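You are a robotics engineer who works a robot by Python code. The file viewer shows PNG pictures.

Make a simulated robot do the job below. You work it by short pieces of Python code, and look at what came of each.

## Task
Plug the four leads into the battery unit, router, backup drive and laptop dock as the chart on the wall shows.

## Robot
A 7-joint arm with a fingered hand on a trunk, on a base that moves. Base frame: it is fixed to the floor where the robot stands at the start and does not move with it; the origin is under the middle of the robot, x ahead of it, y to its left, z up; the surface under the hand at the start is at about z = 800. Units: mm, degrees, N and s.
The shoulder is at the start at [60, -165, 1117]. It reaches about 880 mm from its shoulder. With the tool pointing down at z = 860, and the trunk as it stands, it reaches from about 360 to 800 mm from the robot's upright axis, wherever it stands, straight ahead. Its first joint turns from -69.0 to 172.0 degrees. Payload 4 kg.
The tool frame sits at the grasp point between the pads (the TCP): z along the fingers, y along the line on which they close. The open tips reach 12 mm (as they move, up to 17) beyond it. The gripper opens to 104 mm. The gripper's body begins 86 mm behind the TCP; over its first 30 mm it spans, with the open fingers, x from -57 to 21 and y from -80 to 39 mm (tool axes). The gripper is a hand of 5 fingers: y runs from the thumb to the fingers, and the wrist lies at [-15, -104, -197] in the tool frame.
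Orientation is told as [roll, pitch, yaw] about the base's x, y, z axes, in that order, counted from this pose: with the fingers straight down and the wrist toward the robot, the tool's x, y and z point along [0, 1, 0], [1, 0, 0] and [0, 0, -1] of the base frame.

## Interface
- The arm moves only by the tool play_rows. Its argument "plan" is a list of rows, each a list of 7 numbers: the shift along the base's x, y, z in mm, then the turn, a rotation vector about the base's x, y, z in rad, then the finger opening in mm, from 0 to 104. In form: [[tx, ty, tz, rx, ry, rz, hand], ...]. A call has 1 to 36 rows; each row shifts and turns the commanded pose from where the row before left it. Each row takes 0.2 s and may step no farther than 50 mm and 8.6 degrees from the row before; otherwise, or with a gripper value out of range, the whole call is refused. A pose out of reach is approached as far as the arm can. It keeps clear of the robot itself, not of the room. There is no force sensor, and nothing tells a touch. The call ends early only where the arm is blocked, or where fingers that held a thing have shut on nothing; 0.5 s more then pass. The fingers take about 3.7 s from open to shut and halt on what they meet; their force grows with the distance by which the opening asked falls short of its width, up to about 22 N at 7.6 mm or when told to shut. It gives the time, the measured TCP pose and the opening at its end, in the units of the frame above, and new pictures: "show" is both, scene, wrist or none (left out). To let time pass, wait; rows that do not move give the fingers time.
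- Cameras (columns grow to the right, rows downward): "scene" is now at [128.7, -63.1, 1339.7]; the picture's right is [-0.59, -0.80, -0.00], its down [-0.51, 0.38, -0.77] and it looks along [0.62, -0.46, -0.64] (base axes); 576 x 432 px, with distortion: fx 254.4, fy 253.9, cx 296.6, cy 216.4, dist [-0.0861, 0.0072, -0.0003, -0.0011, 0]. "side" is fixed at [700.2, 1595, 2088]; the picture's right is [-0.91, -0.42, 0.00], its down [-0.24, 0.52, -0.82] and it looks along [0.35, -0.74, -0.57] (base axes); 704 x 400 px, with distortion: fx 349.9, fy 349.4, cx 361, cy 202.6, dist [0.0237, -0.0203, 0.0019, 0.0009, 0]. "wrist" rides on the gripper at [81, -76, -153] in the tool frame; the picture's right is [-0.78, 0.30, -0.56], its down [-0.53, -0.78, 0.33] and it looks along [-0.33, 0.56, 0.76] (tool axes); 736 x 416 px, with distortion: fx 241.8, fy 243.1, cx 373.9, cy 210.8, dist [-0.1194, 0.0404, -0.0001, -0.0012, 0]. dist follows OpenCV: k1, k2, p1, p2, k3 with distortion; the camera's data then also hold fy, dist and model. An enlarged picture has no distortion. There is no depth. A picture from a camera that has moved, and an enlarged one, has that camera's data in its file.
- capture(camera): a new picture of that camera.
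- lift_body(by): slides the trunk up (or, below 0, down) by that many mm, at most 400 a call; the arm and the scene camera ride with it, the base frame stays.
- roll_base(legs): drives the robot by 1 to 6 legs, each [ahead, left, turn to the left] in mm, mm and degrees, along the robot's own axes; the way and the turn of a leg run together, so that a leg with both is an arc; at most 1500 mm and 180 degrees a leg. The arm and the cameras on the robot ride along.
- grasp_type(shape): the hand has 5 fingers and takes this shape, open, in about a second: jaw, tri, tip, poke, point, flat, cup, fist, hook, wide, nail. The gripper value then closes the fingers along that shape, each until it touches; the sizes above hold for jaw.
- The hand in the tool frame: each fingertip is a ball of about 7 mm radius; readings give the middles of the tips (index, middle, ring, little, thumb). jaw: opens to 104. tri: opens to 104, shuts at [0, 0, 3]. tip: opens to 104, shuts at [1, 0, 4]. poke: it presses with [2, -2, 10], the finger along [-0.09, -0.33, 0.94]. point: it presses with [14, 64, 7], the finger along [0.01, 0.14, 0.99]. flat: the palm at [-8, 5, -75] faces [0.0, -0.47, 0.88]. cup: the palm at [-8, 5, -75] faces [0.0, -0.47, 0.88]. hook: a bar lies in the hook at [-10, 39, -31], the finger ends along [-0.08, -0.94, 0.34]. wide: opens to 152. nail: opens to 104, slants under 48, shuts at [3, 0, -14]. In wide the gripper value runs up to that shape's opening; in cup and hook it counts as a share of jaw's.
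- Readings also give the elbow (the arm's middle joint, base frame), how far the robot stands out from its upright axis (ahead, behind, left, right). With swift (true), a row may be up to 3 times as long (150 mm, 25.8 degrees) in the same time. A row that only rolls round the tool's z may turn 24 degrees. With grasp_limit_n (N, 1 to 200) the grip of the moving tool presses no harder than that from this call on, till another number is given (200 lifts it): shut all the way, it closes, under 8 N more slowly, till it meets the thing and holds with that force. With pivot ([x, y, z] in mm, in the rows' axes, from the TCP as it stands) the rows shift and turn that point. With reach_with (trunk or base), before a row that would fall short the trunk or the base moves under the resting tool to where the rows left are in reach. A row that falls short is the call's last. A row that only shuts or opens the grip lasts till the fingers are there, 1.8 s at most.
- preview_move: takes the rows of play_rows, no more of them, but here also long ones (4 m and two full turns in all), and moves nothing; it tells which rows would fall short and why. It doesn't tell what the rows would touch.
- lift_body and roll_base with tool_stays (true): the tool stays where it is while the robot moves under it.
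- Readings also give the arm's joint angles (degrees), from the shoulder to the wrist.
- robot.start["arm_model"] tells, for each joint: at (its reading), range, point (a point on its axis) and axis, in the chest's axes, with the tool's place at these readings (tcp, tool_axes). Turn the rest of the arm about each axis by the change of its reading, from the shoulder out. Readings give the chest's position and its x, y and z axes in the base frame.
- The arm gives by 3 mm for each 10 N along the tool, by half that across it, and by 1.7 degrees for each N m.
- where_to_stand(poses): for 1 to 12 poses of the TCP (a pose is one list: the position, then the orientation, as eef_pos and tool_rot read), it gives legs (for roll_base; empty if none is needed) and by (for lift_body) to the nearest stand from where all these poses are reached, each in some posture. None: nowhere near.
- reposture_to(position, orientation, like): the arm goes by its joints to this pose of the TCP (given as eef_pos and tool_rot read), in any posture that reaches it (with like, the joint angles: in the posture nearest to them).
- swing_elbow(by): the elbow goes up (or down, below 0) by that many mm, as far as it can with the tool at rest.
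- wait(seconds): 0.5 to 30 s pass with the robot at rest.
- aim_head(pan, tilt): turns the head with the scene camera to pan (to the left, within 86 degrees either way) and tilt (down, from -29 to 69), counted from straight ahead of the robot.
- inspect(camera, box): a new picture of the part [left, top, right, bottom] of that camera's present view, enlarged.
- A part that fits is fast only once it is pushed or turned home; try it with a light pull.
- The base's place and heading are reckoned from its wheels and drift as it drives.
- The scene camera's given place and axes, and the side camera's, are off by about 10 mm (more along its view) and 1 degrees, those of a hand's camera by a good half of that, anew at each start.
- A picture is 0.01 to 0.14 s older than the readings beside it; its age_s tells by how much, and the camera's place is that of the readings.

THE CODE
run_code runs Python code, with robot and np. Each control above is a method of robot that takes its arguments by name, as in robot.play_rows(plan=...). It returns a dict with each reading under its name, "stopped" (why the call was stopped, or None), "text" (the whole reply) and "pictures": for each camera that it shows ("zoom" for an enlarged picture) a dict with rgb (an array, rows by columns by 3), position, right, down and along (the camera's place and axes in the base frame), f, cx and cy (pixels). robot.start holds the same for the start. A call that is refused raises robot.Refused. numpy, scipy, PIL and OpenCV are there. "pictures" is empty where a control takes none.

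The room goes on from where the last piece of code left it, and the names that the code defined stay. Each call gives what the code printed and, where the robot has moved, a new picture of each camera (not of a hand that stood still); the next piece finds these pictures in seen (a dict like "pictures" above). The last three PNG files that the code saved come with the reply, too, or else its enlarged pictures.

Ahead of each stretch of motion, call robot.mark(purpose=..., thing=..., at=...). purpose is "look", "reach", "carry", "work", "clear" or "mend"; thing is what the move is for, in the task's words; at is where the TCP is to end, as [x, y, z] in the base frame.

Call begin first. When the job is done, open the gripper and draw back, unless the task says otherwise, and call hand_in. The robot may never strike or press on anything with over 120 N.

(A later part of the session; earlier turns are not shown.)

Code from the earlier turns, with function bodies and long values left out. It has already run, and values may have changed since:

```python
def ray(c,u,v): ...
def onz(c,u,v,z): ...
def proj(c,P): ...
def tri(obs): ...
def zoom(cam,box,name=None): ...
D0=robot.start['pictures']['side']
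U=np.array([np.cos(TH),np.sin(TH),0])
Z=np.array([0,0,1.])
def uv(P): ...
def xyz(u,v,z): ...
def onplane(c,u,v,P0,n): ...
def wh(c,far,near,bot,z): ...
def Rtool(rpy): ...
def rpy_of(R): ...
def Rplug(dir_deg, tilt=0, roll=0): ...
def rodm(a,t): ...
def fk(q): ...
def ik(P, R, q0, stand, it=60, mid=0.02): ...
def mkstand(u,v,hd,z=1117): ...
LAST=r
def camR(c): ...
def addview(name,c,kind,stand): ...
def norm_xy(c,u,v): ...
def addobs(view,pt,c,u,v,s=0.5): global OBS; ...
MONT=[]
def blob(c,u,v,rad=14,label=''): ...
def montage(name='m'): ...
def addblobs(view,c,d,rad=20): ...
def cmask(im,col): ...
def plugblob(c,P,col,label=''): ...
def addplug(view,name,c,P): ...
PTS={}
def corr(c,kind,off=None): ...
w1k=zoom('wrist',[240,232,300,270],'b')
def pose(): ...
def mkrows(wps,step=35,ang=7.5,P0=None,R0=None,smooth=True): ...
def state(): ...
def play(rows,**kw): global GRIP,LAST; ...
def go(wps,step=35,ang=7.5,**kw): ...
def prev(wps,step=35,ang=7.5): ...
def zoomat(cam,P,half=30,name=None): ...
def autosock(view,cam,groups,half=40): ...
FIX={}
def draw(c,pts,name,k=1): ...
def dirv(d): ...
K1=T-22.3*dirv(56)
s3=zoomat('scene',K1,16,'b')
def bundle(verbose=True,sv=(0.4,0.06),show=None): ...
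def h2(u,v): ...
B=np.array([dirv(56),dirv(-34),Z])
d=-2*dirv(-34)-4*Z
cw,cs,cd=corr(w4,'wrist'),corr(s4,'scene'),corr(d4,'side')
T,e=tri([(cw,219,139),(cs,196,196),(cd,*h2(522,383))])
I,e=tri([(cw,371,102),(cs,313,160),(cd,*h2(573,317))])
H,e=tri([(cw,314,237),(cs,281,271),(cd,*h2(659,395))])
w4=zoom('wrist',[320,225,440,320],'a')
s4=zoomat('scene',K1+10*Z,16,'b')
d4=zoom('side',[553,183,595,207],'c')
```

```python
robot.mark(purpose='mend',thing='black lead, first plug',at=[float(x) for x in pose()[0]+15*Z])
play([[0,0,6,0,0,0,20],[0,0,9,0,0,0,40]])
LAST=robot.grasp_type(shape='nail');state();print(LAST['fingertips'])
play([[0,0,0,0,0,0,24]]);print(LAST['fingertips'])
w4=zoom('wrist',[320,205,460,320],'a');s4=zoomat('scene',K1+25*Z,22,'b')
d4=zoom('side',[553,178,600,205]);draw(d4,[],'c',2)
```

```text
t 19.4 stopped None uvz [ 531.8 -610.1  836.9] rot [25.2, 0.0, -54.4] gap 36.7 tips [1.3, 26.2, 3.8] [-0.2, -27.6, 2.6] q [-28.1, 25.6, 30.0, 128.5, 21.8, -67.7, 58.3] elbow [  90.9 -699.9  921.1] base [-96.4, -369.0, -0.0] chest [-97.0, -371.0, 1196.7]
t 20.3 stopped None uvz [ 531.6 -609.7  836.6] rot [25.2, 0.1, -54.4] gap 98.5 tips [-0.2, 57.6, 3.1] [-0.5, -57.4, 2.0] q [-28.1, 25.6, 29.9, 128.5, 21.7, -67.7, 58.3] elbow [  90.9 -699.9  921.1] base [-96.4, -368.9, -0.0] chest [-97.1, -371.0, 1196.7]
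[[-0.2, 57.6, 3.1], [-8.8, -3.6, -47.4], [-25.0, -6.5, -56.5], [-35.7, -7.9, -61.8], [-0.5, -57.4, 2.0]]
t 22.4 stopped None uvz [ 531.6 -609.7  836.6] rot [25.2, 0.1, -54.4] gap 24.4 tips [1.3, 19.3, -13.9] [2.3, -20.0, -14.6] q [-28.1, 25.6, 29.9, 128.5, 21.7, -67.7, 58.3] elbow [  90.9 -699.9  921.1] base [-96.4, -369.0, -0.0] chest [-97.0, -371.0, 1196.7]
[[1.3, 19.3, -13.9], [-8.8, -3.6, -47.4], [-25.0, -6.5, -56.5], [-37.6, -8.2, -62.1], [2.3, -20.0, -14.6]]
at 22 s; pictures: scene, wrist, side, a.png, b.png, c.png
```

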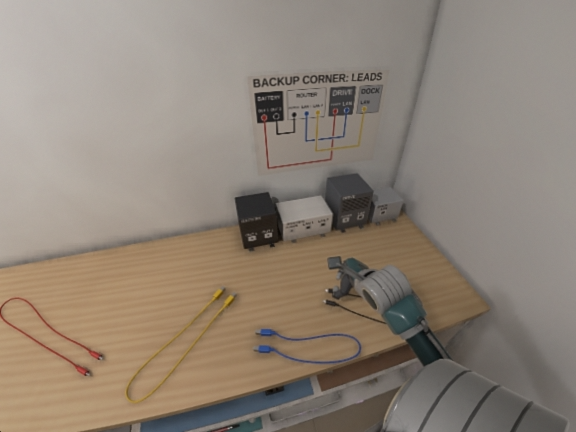

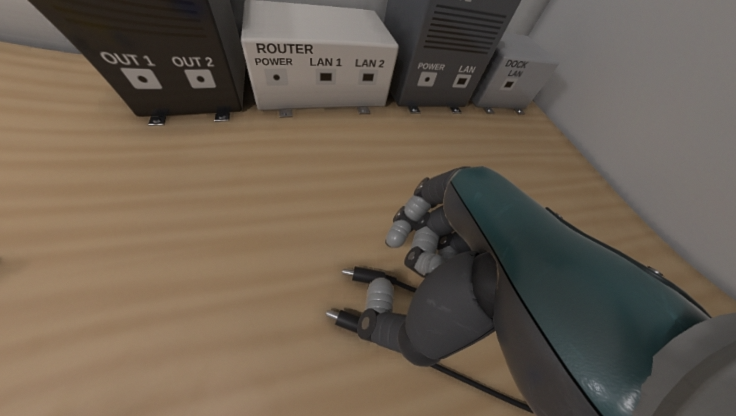

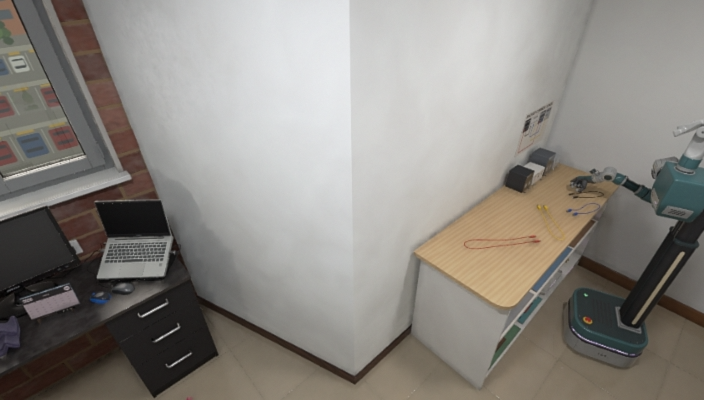

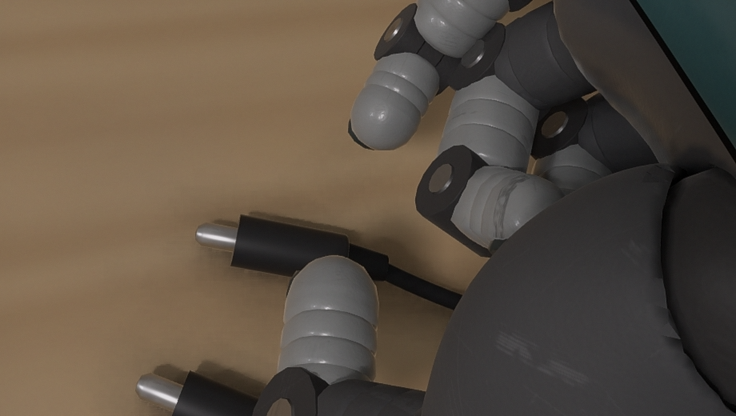

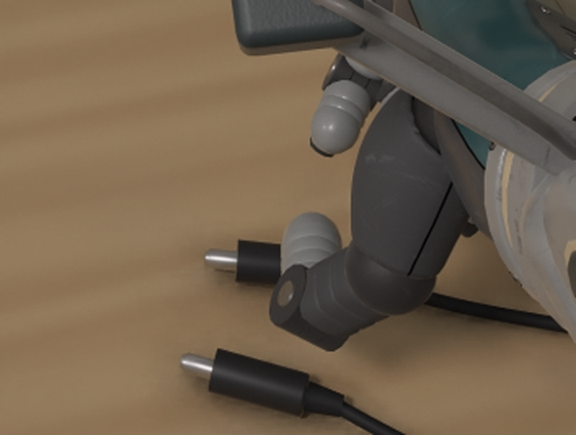

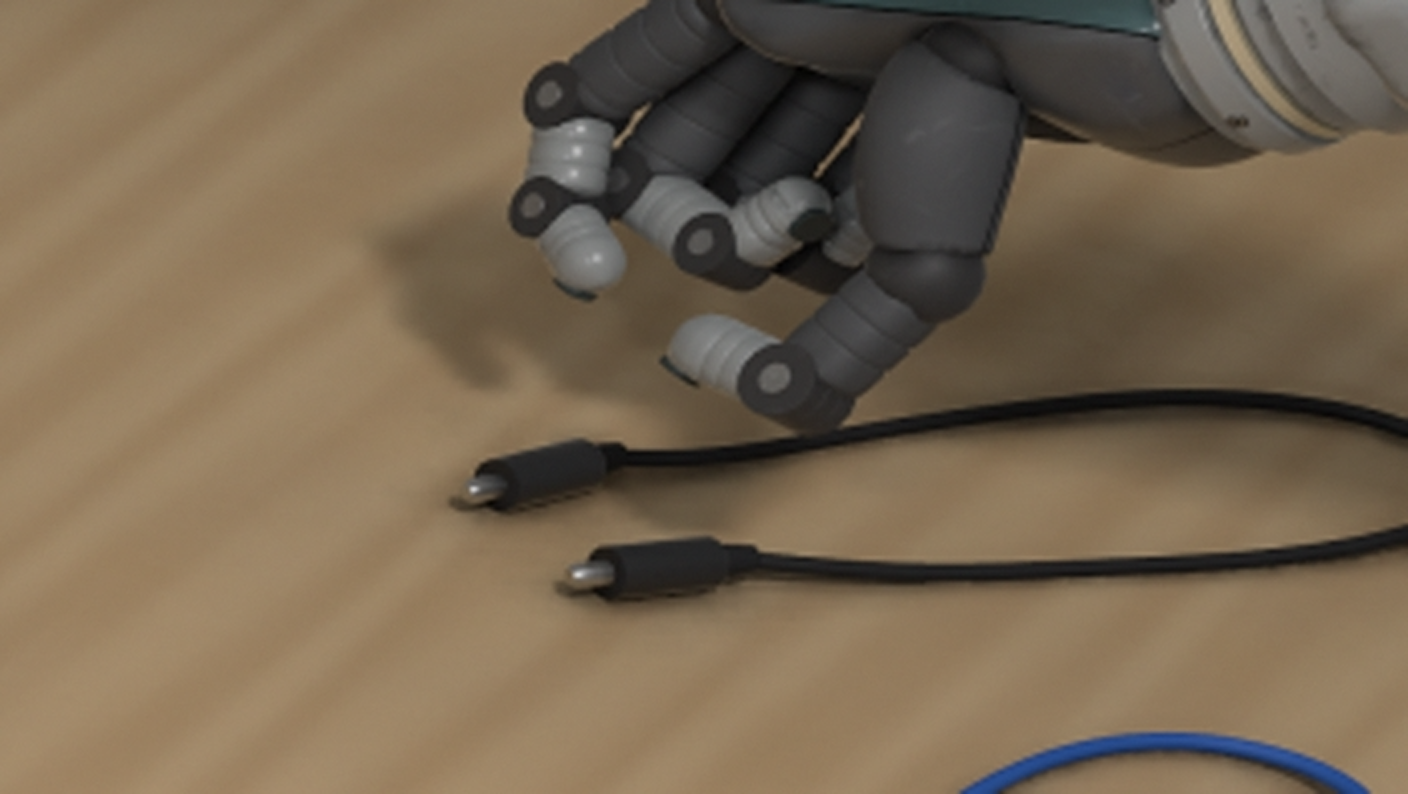

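```python
cw,cs,cd=corr(w4,'wrist'),corr(s4,'scene'),corr(d4,'side');P,R=pose()
def T3(w=None,s=None,d=None):
    o=[(c,*p) for c,p in ((cw,w),(cs,s),(cd,d)) if p is not None];return tri(o)
for n,w,s,d in [('thIP',(280,415),(286,291),h2(773,377)),('iDIP',(393,30),(330,72),h2(533,207)),('mDIP',(441,178),None,h2(701,241)),('mPIP',(474,57),None,h2(620,178)),('th',(333,298),(311,241),h2(703,345)),('ix',(384,117),(335,130),h2(594,262)),('k1t',(195,234),(204,259),h2(466,494)),('k2t',(136,386),(180,361),h2(568,578)),('k1b',(348,259),None,h2(597,458))]:
    X,e=T3(w,s,d);print(n,R.T@(X-P),e,uv(X))
d5=zoom('side',[563,185,583,197]);draw(d5,[],'a',2)
w5=zoom('wrist',[345,225,425,345],'b')
```

```text
thIP [  9.4 -42.2 -26.9] [0.9, 0.8, 0.2] [ 495.  -588.9  865. ]
iDIP [  9.5  34.3 -24. ] [1.6, 1.5, 0.3] [ 559.3 -630.1  862.3]
mDIP [ -2.4   4.  -37.8] [0.1, 0.1] [ 524.9 -627.2  869.8]
mPIP [ -3.3  31.8 -37.7] [0.0, 0.0] [ 547.6 -643.2  869.2]
th [  3.6 -19.8 -22.1] [1.1, 1.0, 1.0] [ 511.8 -603.9  858.2]
ix [  3.6  17.5 -21.7] [0.8, 0.7, 0.4] [ 542.9 -624.5  857.7]
k1t [10.9 -3.5 32. ] [0.6, 0.7, 0.2] [ 541.7 -588.3  812.3]
k2t [ 10.3 -37.8  31.8] [1.0, 0.5, 0.5] [ 512.9 -569.7  812.3]
k1b [-21.6   3.2  15. ] [0.3, 0.3] [ 527.  -622.5  813.8]
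at 22 s; pictures: a.png, b.png
```

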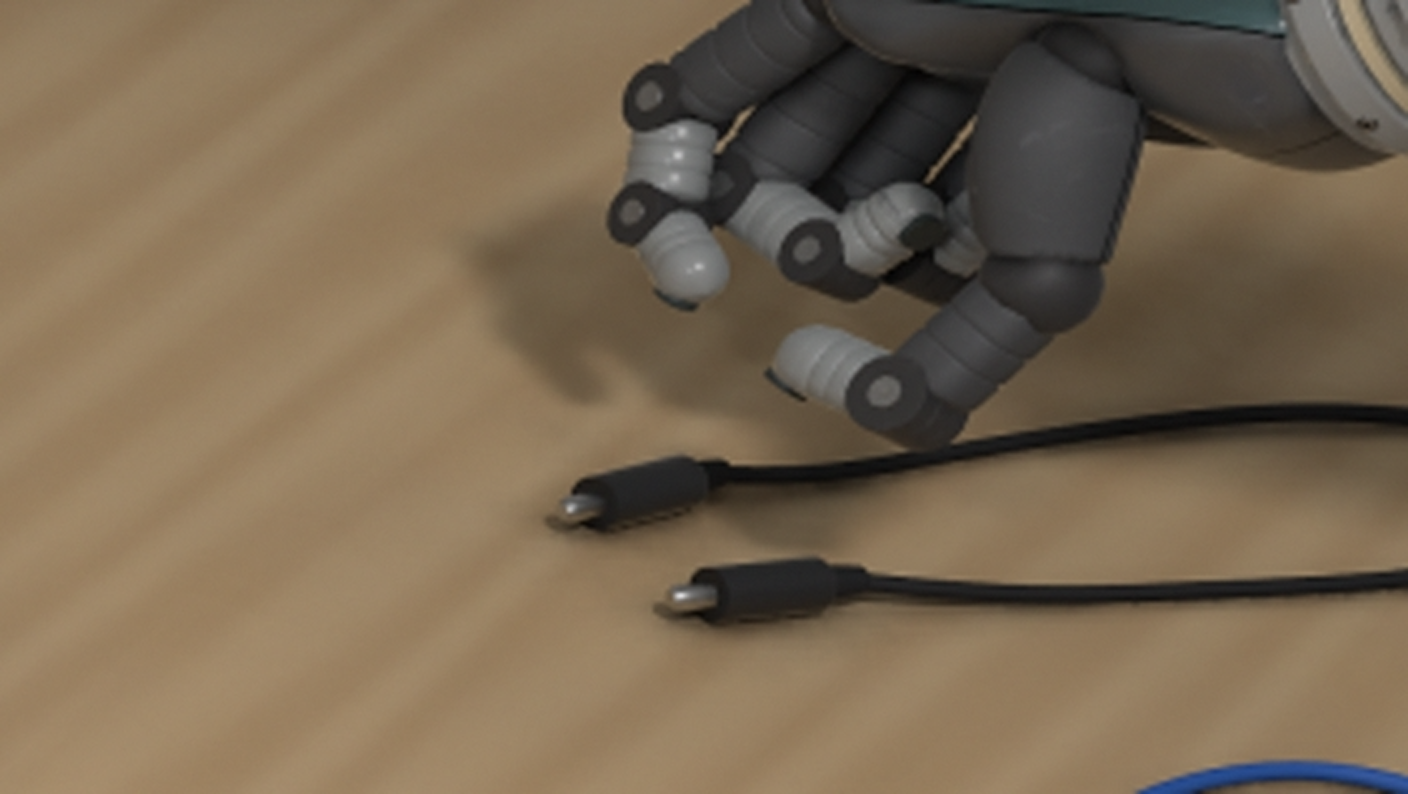

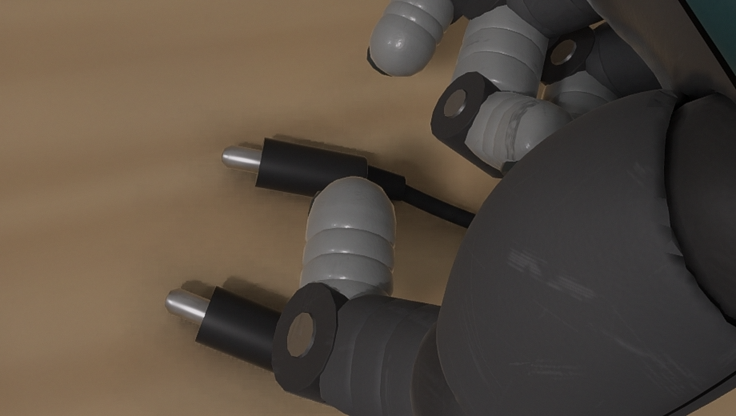

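```python
addview('W4',seen['wrist'],'wrist',1);addview('S4',seen['scene'],'scene',1)
for n,w,s,d in [('t4',(333,298),(311,241),h2(703,345)),('f4',(384,117),(335,130),h2(594,262))]:
    addobs('W4',n,w4,*w,4);addobs('S4',n,s4,*s,2.5);addobs('D',n,d4,*d,1.5)
FIX['f4']=(P+R@LAST['fingertips'][0],1.5);FIX['t4']=(P+R@LAST['fingertips'][4],1.0)
autosock('W4','wrist',[['out1','out2'],['rpow','lan1','lan2'],['dpow','dlan','dock']])
autosock('S4','scene',[['out1','out2','rpow','lan1'],['lan2','dpow','dlan','dock']],half=36)
MONT.clear()
addobs('W4','k2t',w5,165,297,1.5);addobs('S4','k2t',s4,180,361,1.5)
bundle(verbose=False)
for c,pp in ((corr(w1k,'wrist'),((235,149),(244,290),(232,100))),(corr(s4,'scene'),((213,369),(306,394),(180,361))),(corr(s3,'scene'),((204,357),(324,390),(162,347)))):
    F,B_,T=[uv(onz(c,*p,PTS['k2t'][2])) for p in pp];print((F+B_)/2,T,'len %.1f pin %.1f dir %.1f'%(np.linalg.norm(F-B_),np.linalg.norm(T-F),np.degrees(np.arctan2(*(T-B_)[1::-1]))))
```

```text
wrist [-1.89 -4.93 14.32  0.11 -0.73 -0.28] [0.85 0.85 1.47 0.11 0.1  0.17]
scene [ 8.87  4.4   4.91 -0.4   0.47  0.36] [1.64 1.52 1.83 0.12 0.13 0.16]
side [ 0.3   1.08 25.69  0.25 -0.19 -0.31] [6.   5.8  9.39 0.18 0.17 0.22]
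stands [[0.12225322798860536, -0.4225901401182738, -0.1294669528033927]] rms 0.64 []
b1 [ 470.1 -408.1  809.5] [1.  0.9 1.2] 
b2 [ 431.6 -396.1  809.5] [1.1 0.9 1.2] 
dlan [ 759.9 -800.1  846.7] [1.1 1.2 1.5] 
dock [ 759.1 -888.9  846.8] [1.3 1.3 1.6] 
dpow [ 760.5 -744.3  846.6] [1.  1.1 1.5] 
f2 [ 548.5 -622.4  894. ] [0.7 0.8 1.1] [ 0.7 -0.4 -0.8]
f3 [ 551.7 -619.6  822.7] [0.7 0.8 1.1] [-0.6  0.2  0.3]
f4 [ 545.  -624.1  850.6] [0.7 0.9 1. ] [-0.1  0.3  0.9]
k1t [ 547.7 -591.2  805. ] [0.7 0.7 1.1] 
k2t [ 514.7 -568.9  805.6] [0.7 0.8 1.1] 
lan1 [ 762.  -609.6  846.3] [0.8 0.9 1.3] 
lan2 [ 761.3 -661.5  846.5] [0.9 0.9 1.4] 
out1 [ 763.9 -423.8  845.9] [0.9 1.  1.3] 
out2 [ 763.5 -475.8  845.9] [0.9 0.9 1.3] 
r1 [517.2  -0.3 808. ] [2.  1.5 1.6] 
r2 [484.8  22.8 808. ] [2.1 1.5 1.6] 
rpow [ 762.7 -553.7  846.1] [0.8 0.9 1.3] 
t2 [ 514.1 -598.4  893.5] [0.8 1.  1.2] 
t3 [ 518.5 -595.8  821.2] [0.8 1.  1.3] [ 2.1  1.5 -2.1]
t4 [ 513.7 -603.   851.3] [0.7 0.8 0.9] [ 0.9 -0.9  0.5]
y1 [ 612.2 -300.8  808.1] [1.2 1.  1.3] 
y2 [ 583.8 -328.5  807.9] [1.1 0.9 1.3] 
[ 502.4 -587.2  805.6] [ 514.8 -569.2  805.6] len 25.7 pin 9.1 dir 55.6
[ 503.  -587.9  805.6] [ 515.1 -569.2  805.6] len 26.0 pin 9.3 dir 56.9
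[ 502.7 -587.6  805.6] [ 514.6 -569.3  805.6] len 25.7 pin 9.0 dir 56.8
at 22 s; pictures: 106_zoom.png, 107_zoom.png, 108_zoom.png
```

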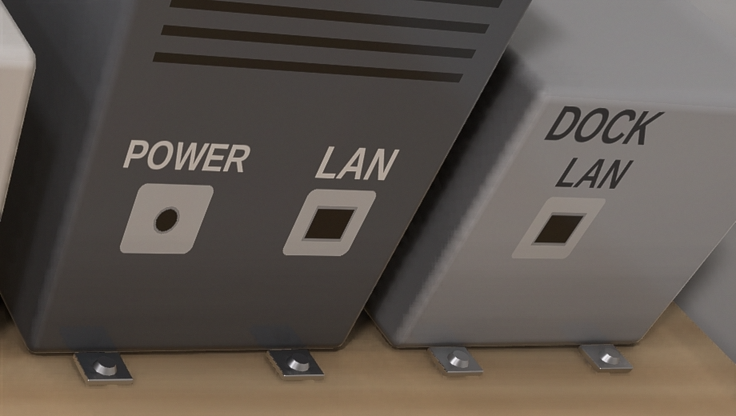

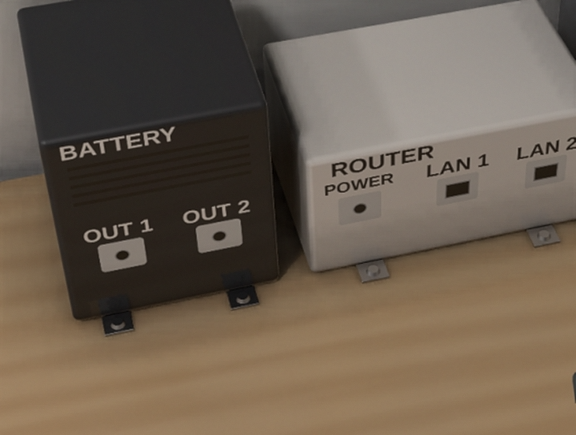

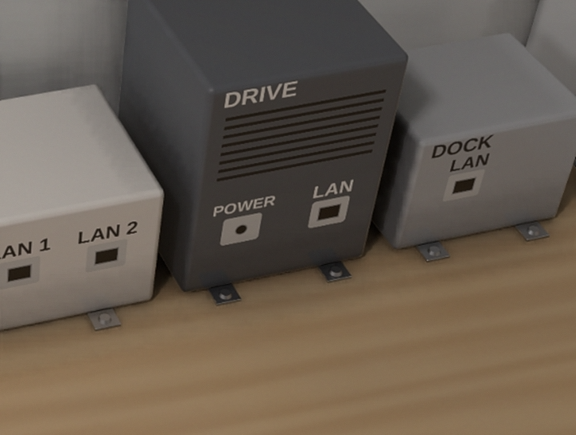

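```python
cw,cs,cd=corr(w4,'wrist'),corr(s4,'scene'),corr(d4,'side');P,R=pose()
for n,w,s,d in [('thIP',(280,415),(286,291),h2(773,377)),('iDIP',(393,30),None,h2(533,207)),('th',(333,298),(311,241),h2(703,345)),('ix',(384,117),(335,130),h2(594,262))]:
    X,e=T3(w,s,d);print(n,R.T@(X-P),e)
ZT=799.7;NP_=np.array([2.2,-0.3,-14.2])
K2=xyz(502.7,-587.5,ZT)-1.0*dirv(56.3);Rg=Rplug(56.3,18);yy=Rg[:,1]
Pg=K2+9.5*Z-Rg@NP_-2.5*yy
robot.mark(purpose='reach',thing='black lead, plug for battery OUT 2',at=[float(x) for x in Pg])
go([(Pg+18*Z-5*yy,Rg,21),(Pg+4*Z-1*yy,Rg,21,7)],step=16)
def shots(Pc=None,wbox=(325,220,445,320),hs=17,hd=12):
    global w4,s4,d4,cw,cs,cd
    if Pc is None:Pc=pose()[0]+pose()[1]@NP_
    w4=zoom('wrist',wbox,'a');s4=zoomat('scene',Pc,hs,'b')
    u,v=proj(corr(D0,'side'),Pc);d4=zoom('side',[u-hd*1.76,v-hd,u+hd*1.76,v+hd]);draw(d4,[],'c',2)
    cw,cs,cd=corr(w4,'wrist'),corr(s4,'scene'),corr(d4,'side')
shots()
```

```text
thIP [  7.6 -40.6 -20.1] [0.6, 0.5, 0.1]
iDIP [  6.5  37.3 -16.9] [0.7, 0.7]
th [  1.8 -18.3 -15.2] [0.9, 0.8, 0.8]
ix [  1.7  19.1 -14.8] [0.7, 0.5, 0.5]
t 24.4 stopped None uvz [ 500.4 -584.   799.6] rot [18.0, 0.2, -54.6] gap 20.7 tips [3.2, 18.0, -12.7] [2.7, -18.1, -14.4] q [-28.8, 21.2, 21.3, 130.3, 8.7, -70.9, 59.8] elbow [  72.3 -681.2  915.4] base [-96.4, -369.0, -0.0] chest [-97.1, -370.6, 1196.7]
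 err [-0.32  0.64  0.58] [ 0.11  0.17 -0.2 ]
at 24 s; pictures: scene, wrist, side, a.png, b.png, c.png
```

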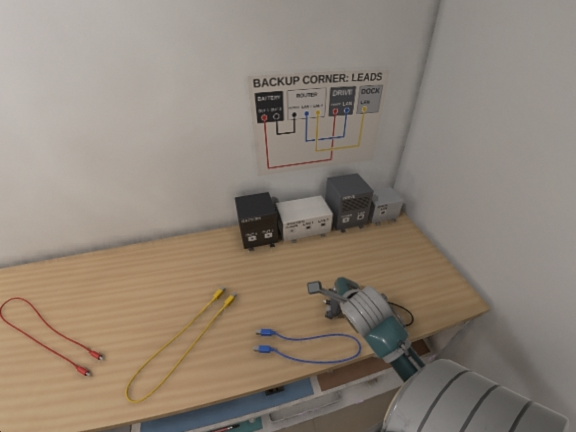

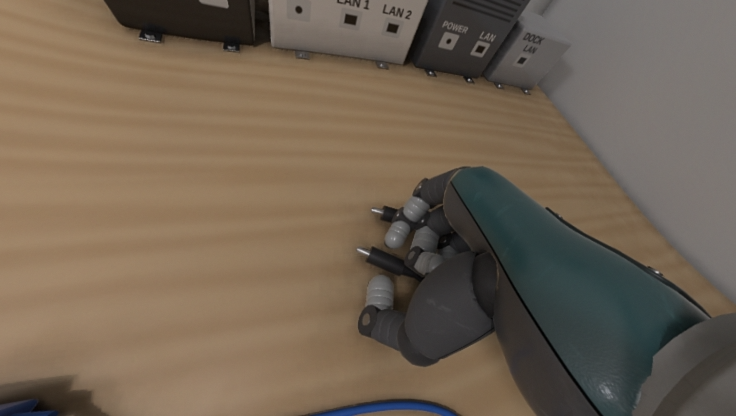

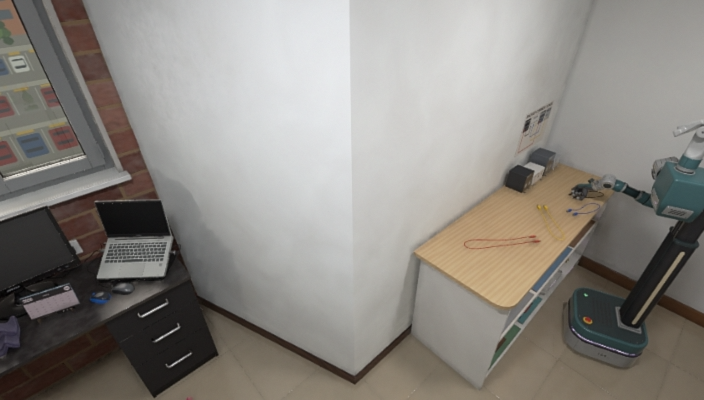

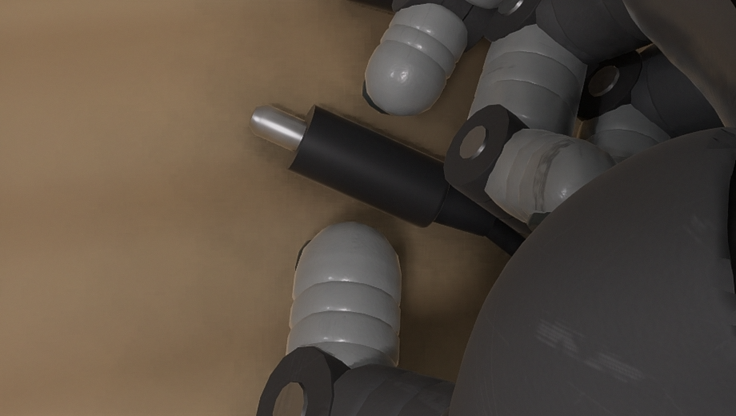

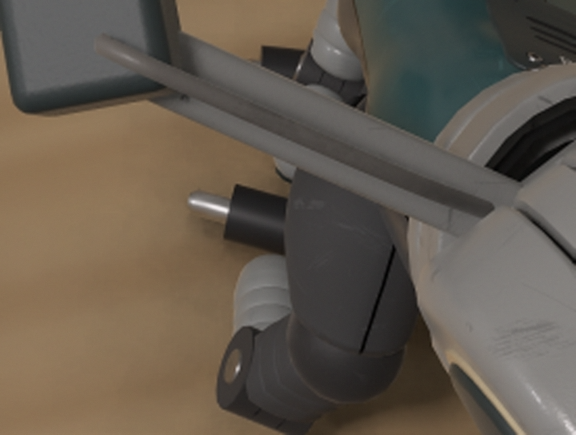

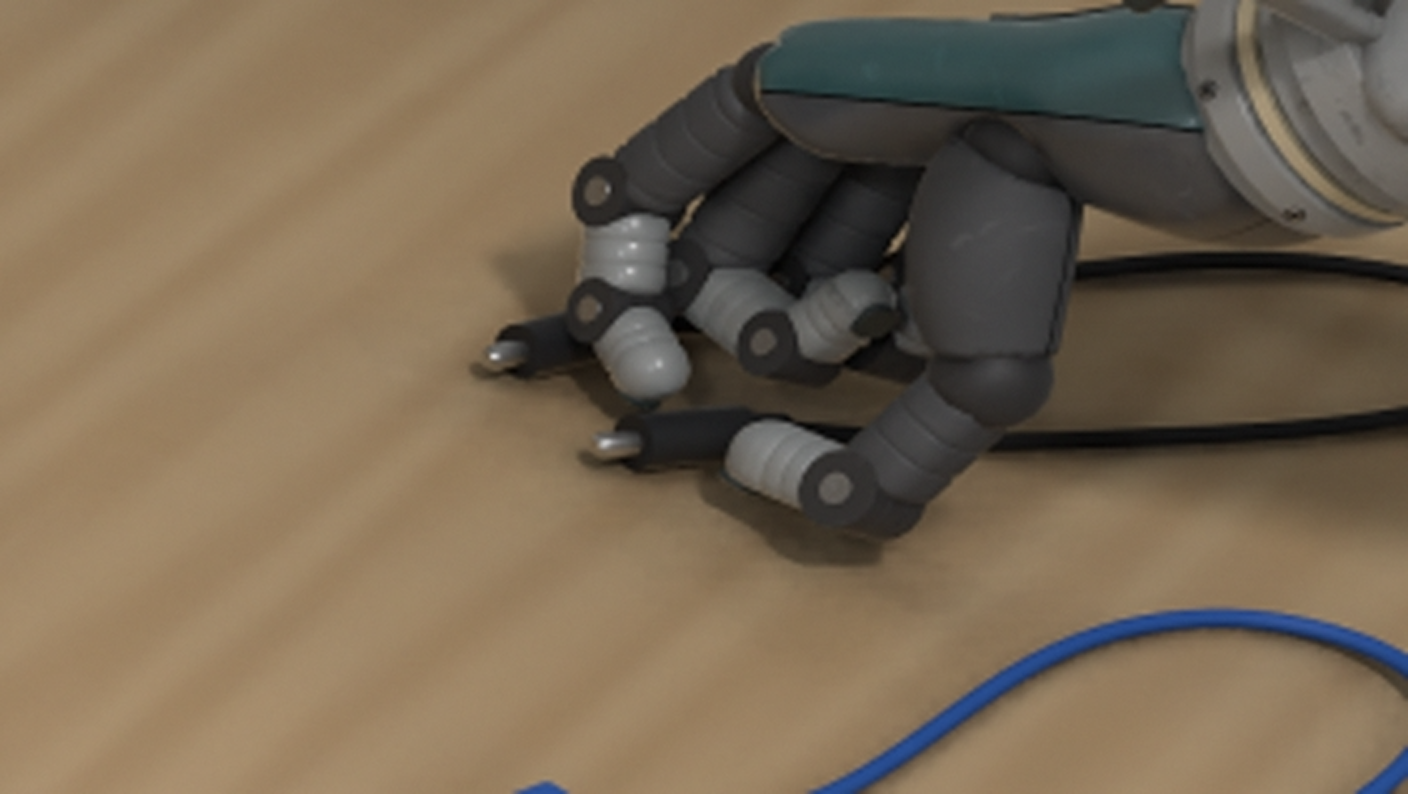

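```python
X,e=tri([(corr(seen['wrist'],'wrist'),371,210),(cd,*h2(486,358))]);print('k1t',uv(X),e)
X,e=T3((251,118),(188,201),h2(596,446));print('k2t',uv(X),e)
d=(2.5*yy-4.5*Z)/2
play([[*map(float,d),0,0,0,21]]*2);print(LAST['fingertips'])
shots(wbox=(330,195,470,315))
```

```text
k1t [ 544.4 -587.3  806.3] [0.4, 0.4]
k2t [ 515.2 -569.2  805.8] [0.5, 0.3, 0.2]
t 25.0 stopped None uvz [ 503.1 -586.1  796.3] rot [18.1, 0.1, -54.6] gap 20.6 tips [3.2, 18.5, -14.5] [2.7, -18.1, -14.4] q [-28.7, 21.2, 21.4, 129.4, 8.8, -70.0, 59.6] elbow [  73.3 -680.9  912.7] base [-96.4, -368.9, -0.0] chest [-97.1, -370.6, 1196.7]
[[3.2, 18.5, -14.5], [-8.8, -3.6, -47.4], [-24.6, -7.1, -55.9], [-35.9, -8.6, -60.8], [2.7, -18.1, -14.4]]
at 25 s; pictures: scene, wrist, side, a.png, b.png, c.png
```

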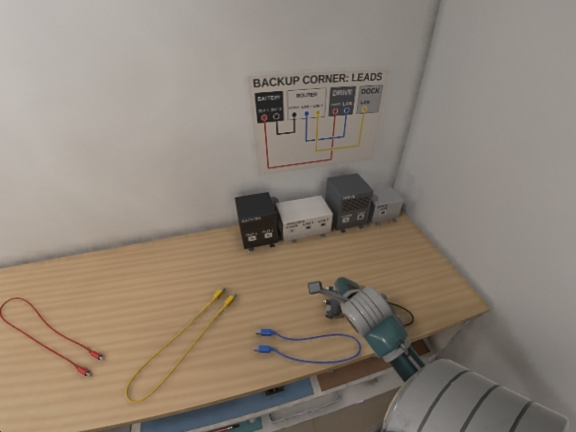

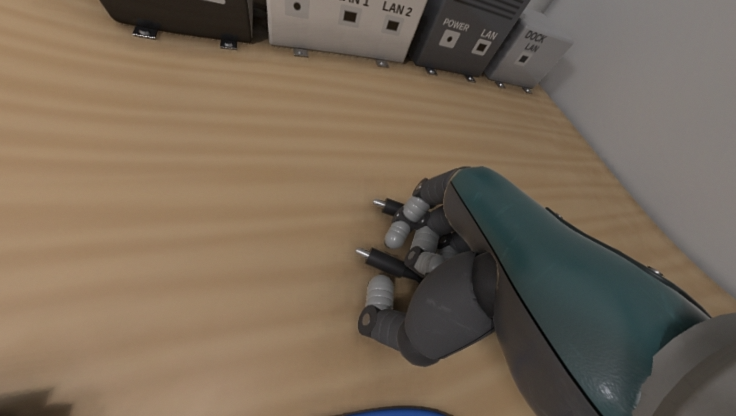

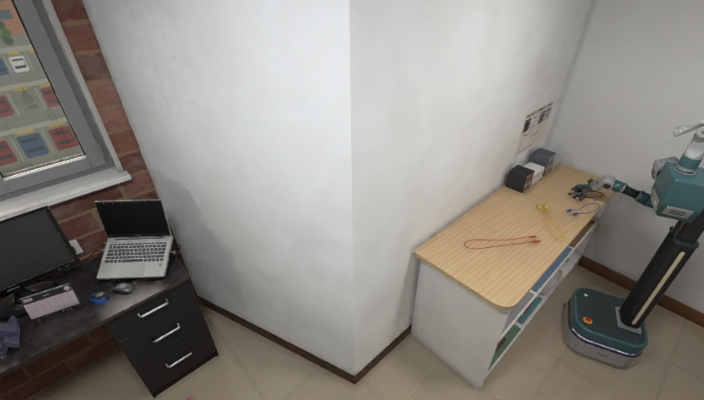

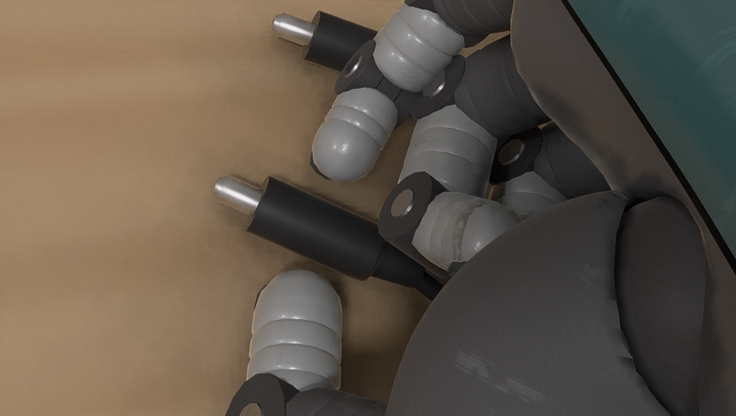

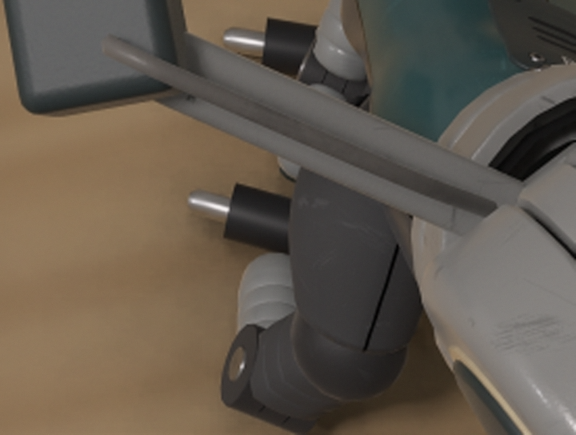

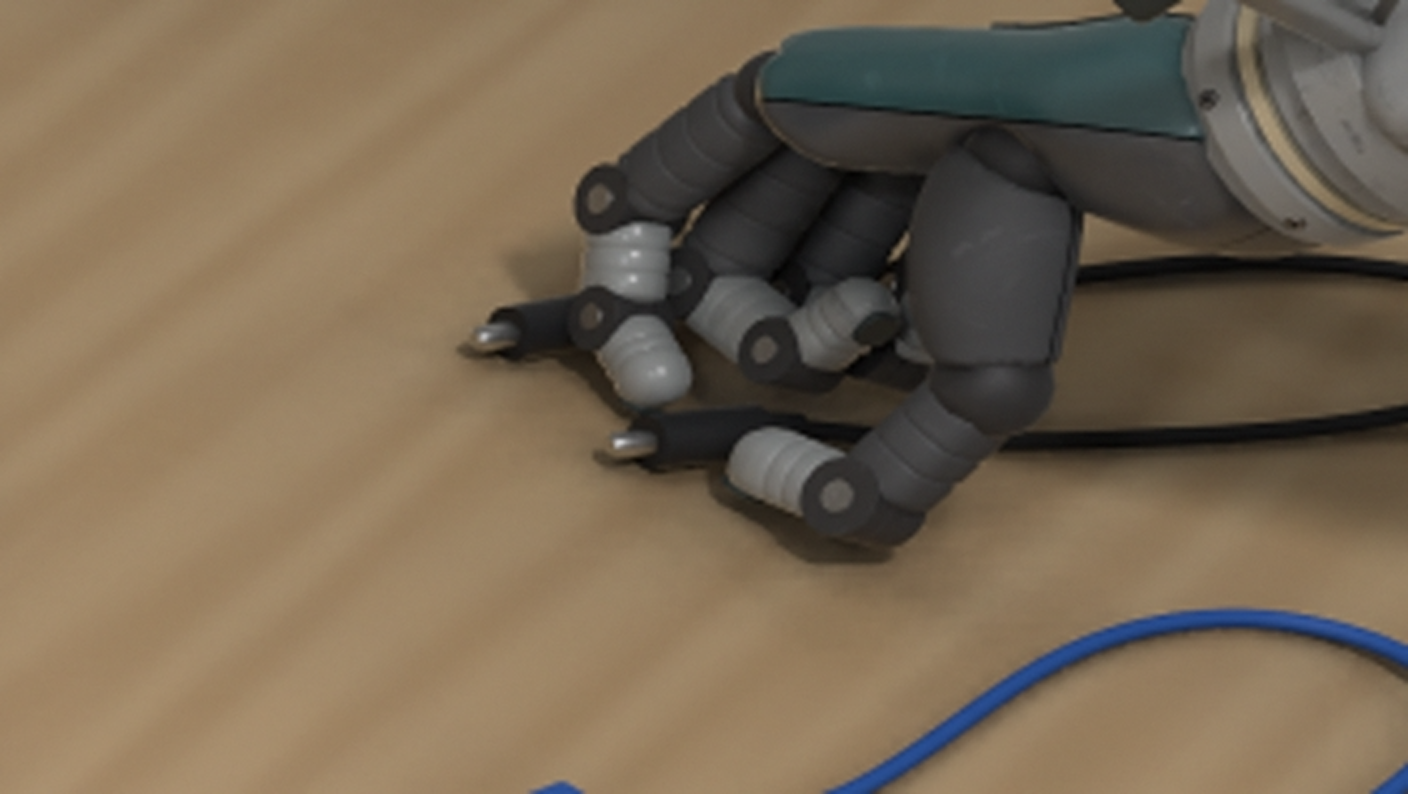

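```python
play([[0,0,-0.8,0,0,0,21],[0,0,0,0,0,0,0],[0,0,0,0,0,0,0]],grasp_limit_n=8);print(LAST['fingertips'])
shots()
```

```text
t 26.9 stopped None uvz [ 502.8 -585.9  793.8] rot [18.1, 0.2, -54.6] gap 5.5 tips [4.5, 9.3, -12.5] [2.5, -12.4, -14.8] q [-28.7, 21.1, 21.3, 129.3, 8.6, -69.9, 59.6] elbow [  73.3 -678.3  911.9] base [-96.4, -368.9, -0.0] chest [-97.1, -370.6, 1196.7]
[[4.5, 9.3, -12.5], [-9.5, -2.4, -54.7], [-25.0, -6.7, -62.6], [-35.9, -7.2, -67.4], [2.5, -12.4, -14.8]]
at 27 s; pictures: scene, wrist, side, a.png, b.png, c.png
```

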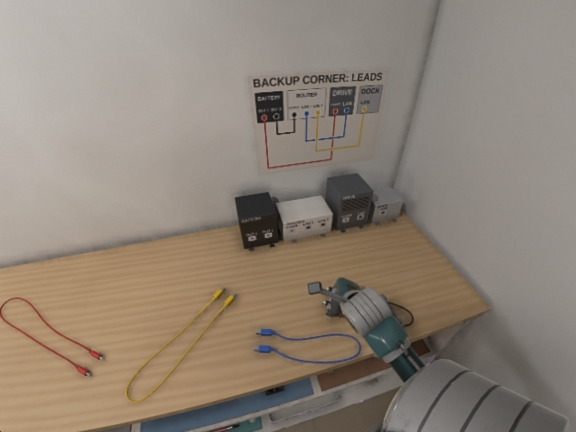

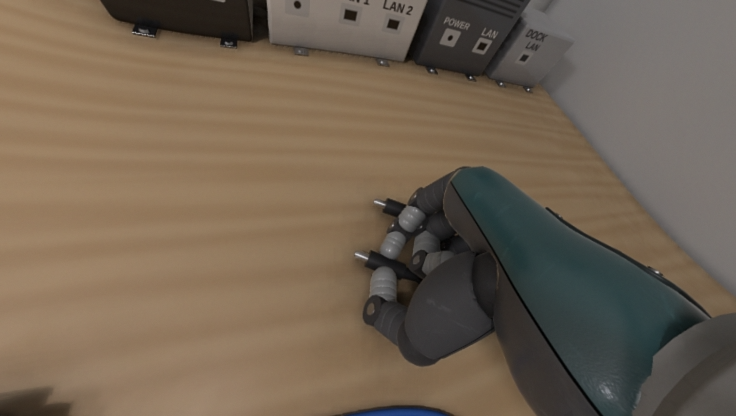

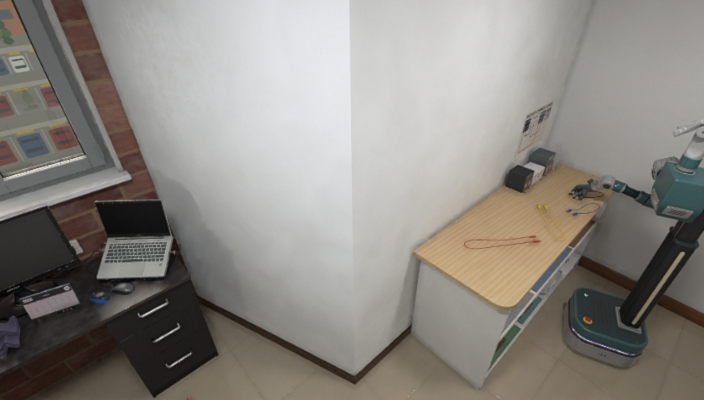

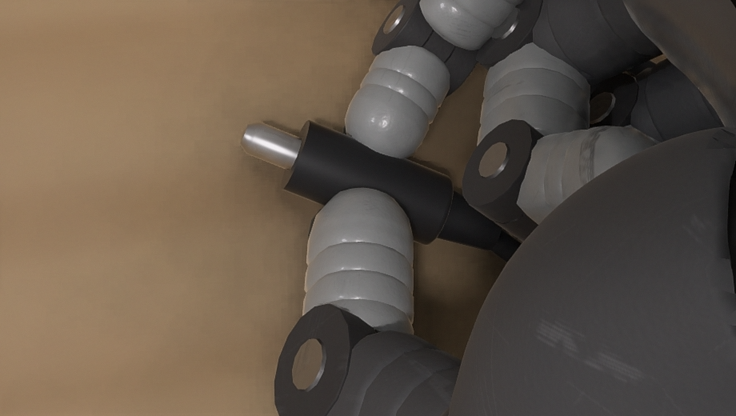

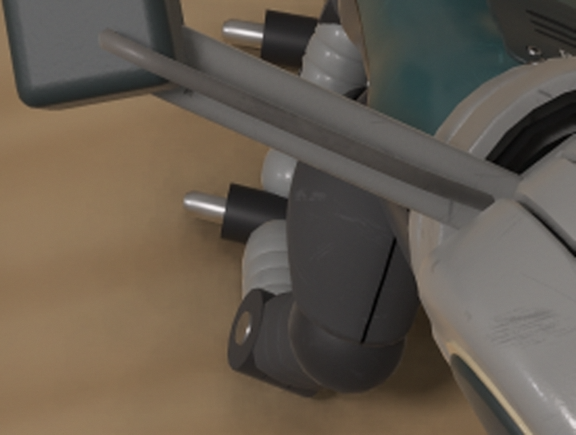

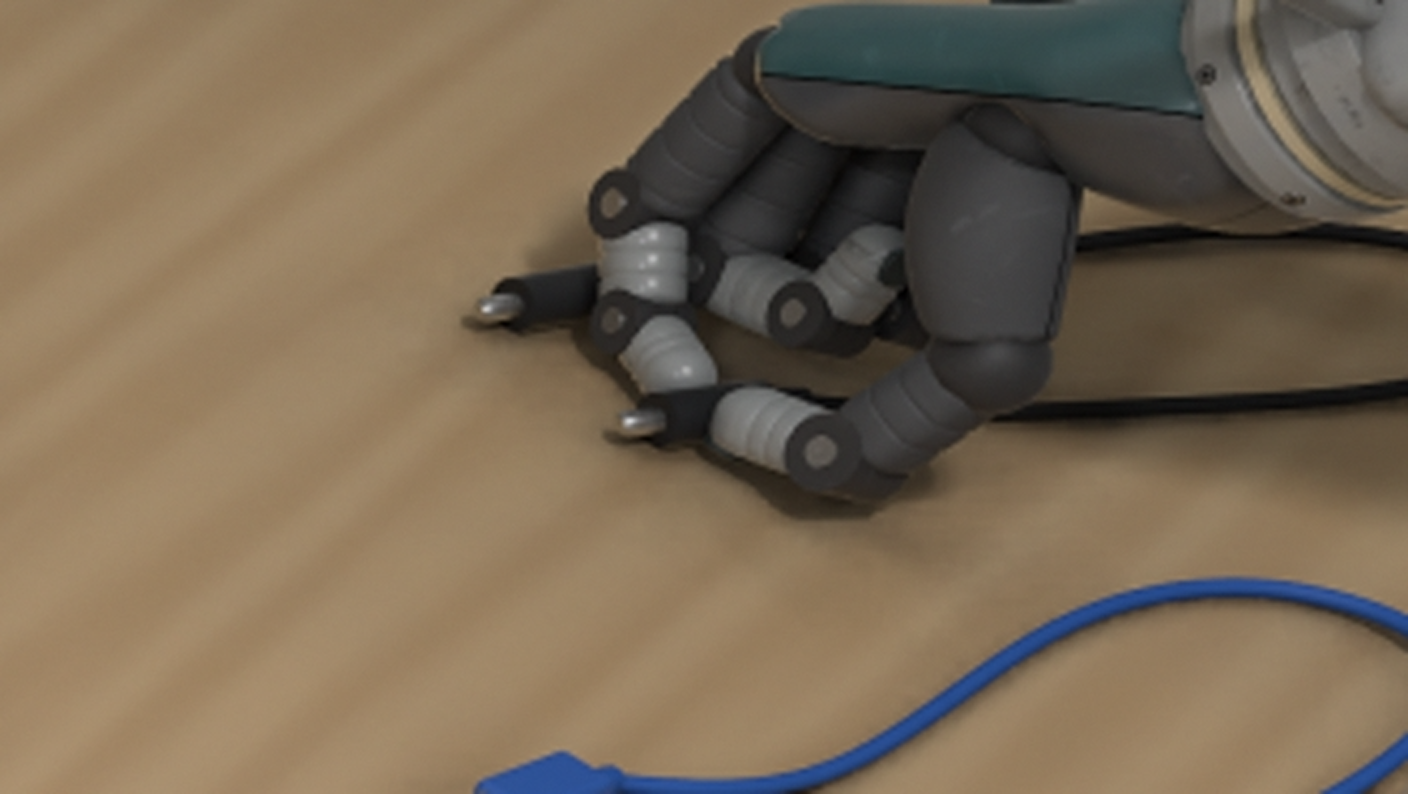

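```python
robot.mark(purpose='carry',thing='black lead, plug to battery OUT 2',at=[float(x) for x in PTS['out2']-40*U])
play([[0,0,4,0,0,0,0],[0,0,8,0,0,0,0],[0,0,8,0,0,0,0],[0,0,8,0,0,0,0]]);print(LAST['fingertips'])
shots()
```

```text
t 28.1 stopped None uvz [ 504.  -585.6  823.9] rot [18.1, 0.1, -54.6] gap 5.2 tips [4.5, 9.3, -12.5] [2.7, -11.8, -14.6] q [-28.1, 23.2, 23.0, 133.0, 11.0, -74.8, 60.2] elbow [  84.4 -689.9  916. ] base [-96.4, -369.0, -0.0] chest [-96.1, -369.4, 1199.2]
[[4.5, 9.3, -12.5], [-8.3, -2.2, -58.9], [-25.4, -4.5, -65.8], [-36.6, -4.7, -70.3], [2.7, -11.8, -14.6]]
at 28 s; pictures: scene, wrist, side, a.png, b.png, c.png
```

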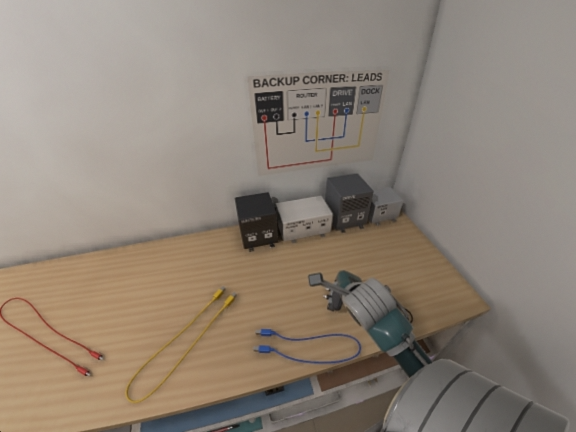

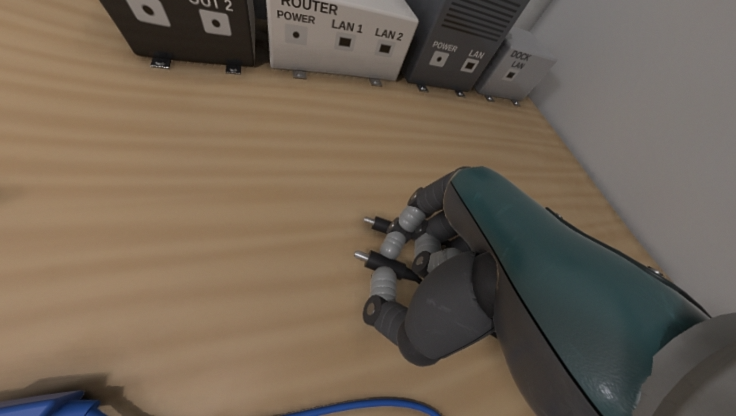

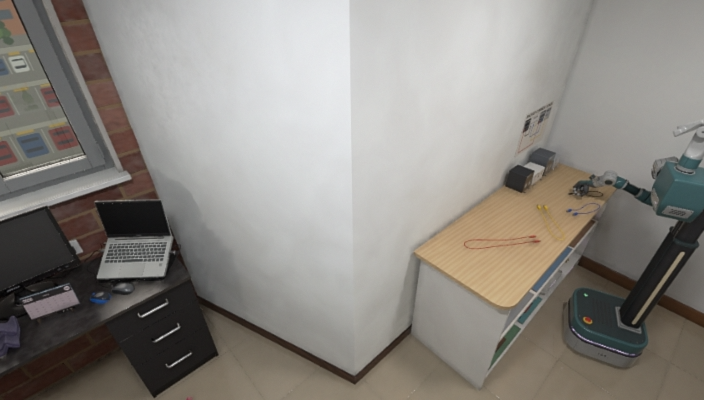

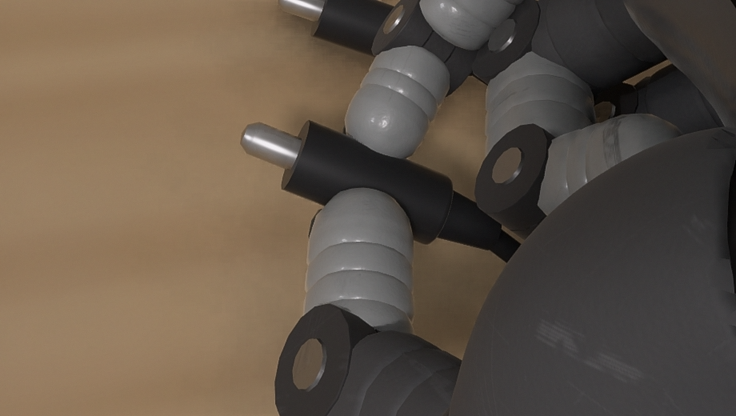

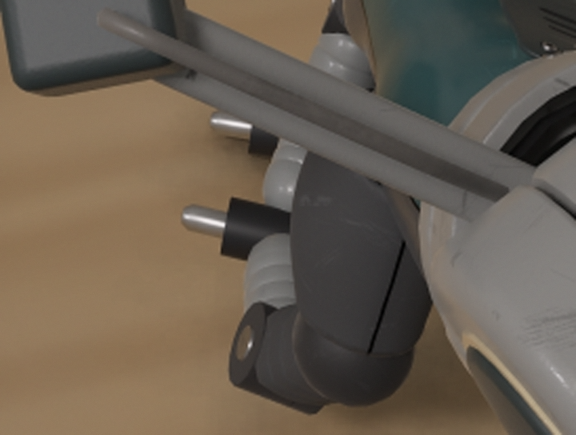

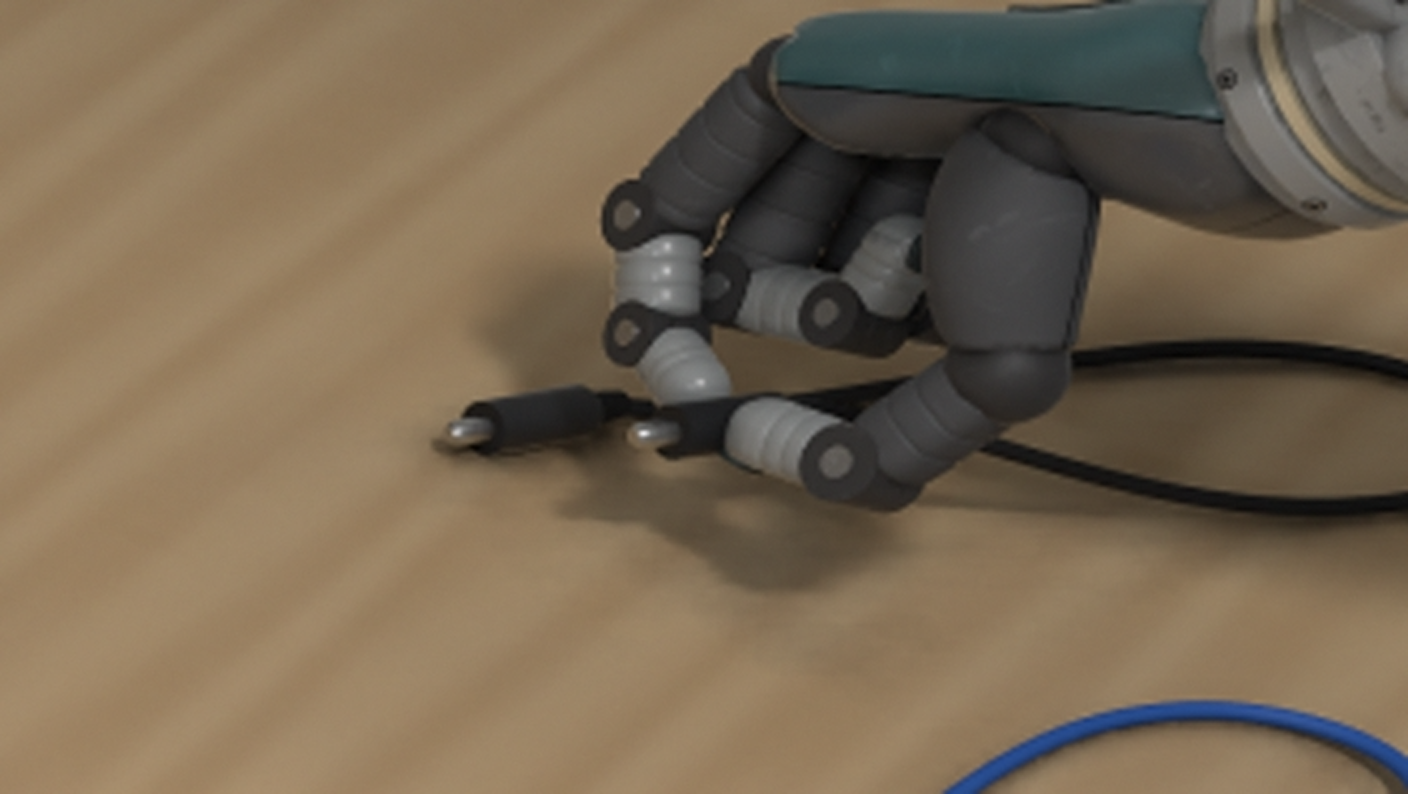

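```python
P,R=pose();X,e=T3((241,138),(182,217),h2(628,436));TIP=R.T@(X-P);print(TIP,e)
FD=-0.6;NU=dirv(FD);NV=dirv(FD+90)
Rf=Rplug(FD,18);Pf=PTS['out2']-40*NU-Rf@TIP
wps=[(xyz(545,-520,845),Rplug(50,18),0),(xyz(595,-476,845),Rplug(32,18),0),(xyz(650,-468,840),Rplug(12,18),0),(Pf,Rf,0)]
print(robot.preview_move(plan=mkrows(wps,22,6))['text'])
go(wps,22,6)
shots(wbox=(280,190,450,320),hs=24)
```

```text
[21.7 -2.1 -2.1] [0.5, 0.5, 0.4]
every row is in reach
fingertips at the last pose, as now bent (base frame): [[485.0, -703.0, 850.0], [464.0, -683.0, 889.0], [449.0, -674.0, 891.0], [437.0, -670.0, 891.0], [491.0, -683.0, 851.0]]
t 31.8 stopped None uvz [ 703.4 -477.2  836.9] rot [17.8, -0.1, -111.0] gap 5.0 tips [4.2, 7.1, -12.3] [3.4, -12.9, -14.9] q [30.6, 4.5, 0.7, 82.2, -38.7, -105.6, 101.1] elbow [ 340.6 -468.1  915.9] base [-96.4, -368.9, -0.0] chest [-92.3, -368.6, 1197.8]
 err [-0.06  0.03 -0.26] [-0.1  0.2  0.3]
at 32 s; pictures: scene, wrist, side, a.png, b.png, c.png
```

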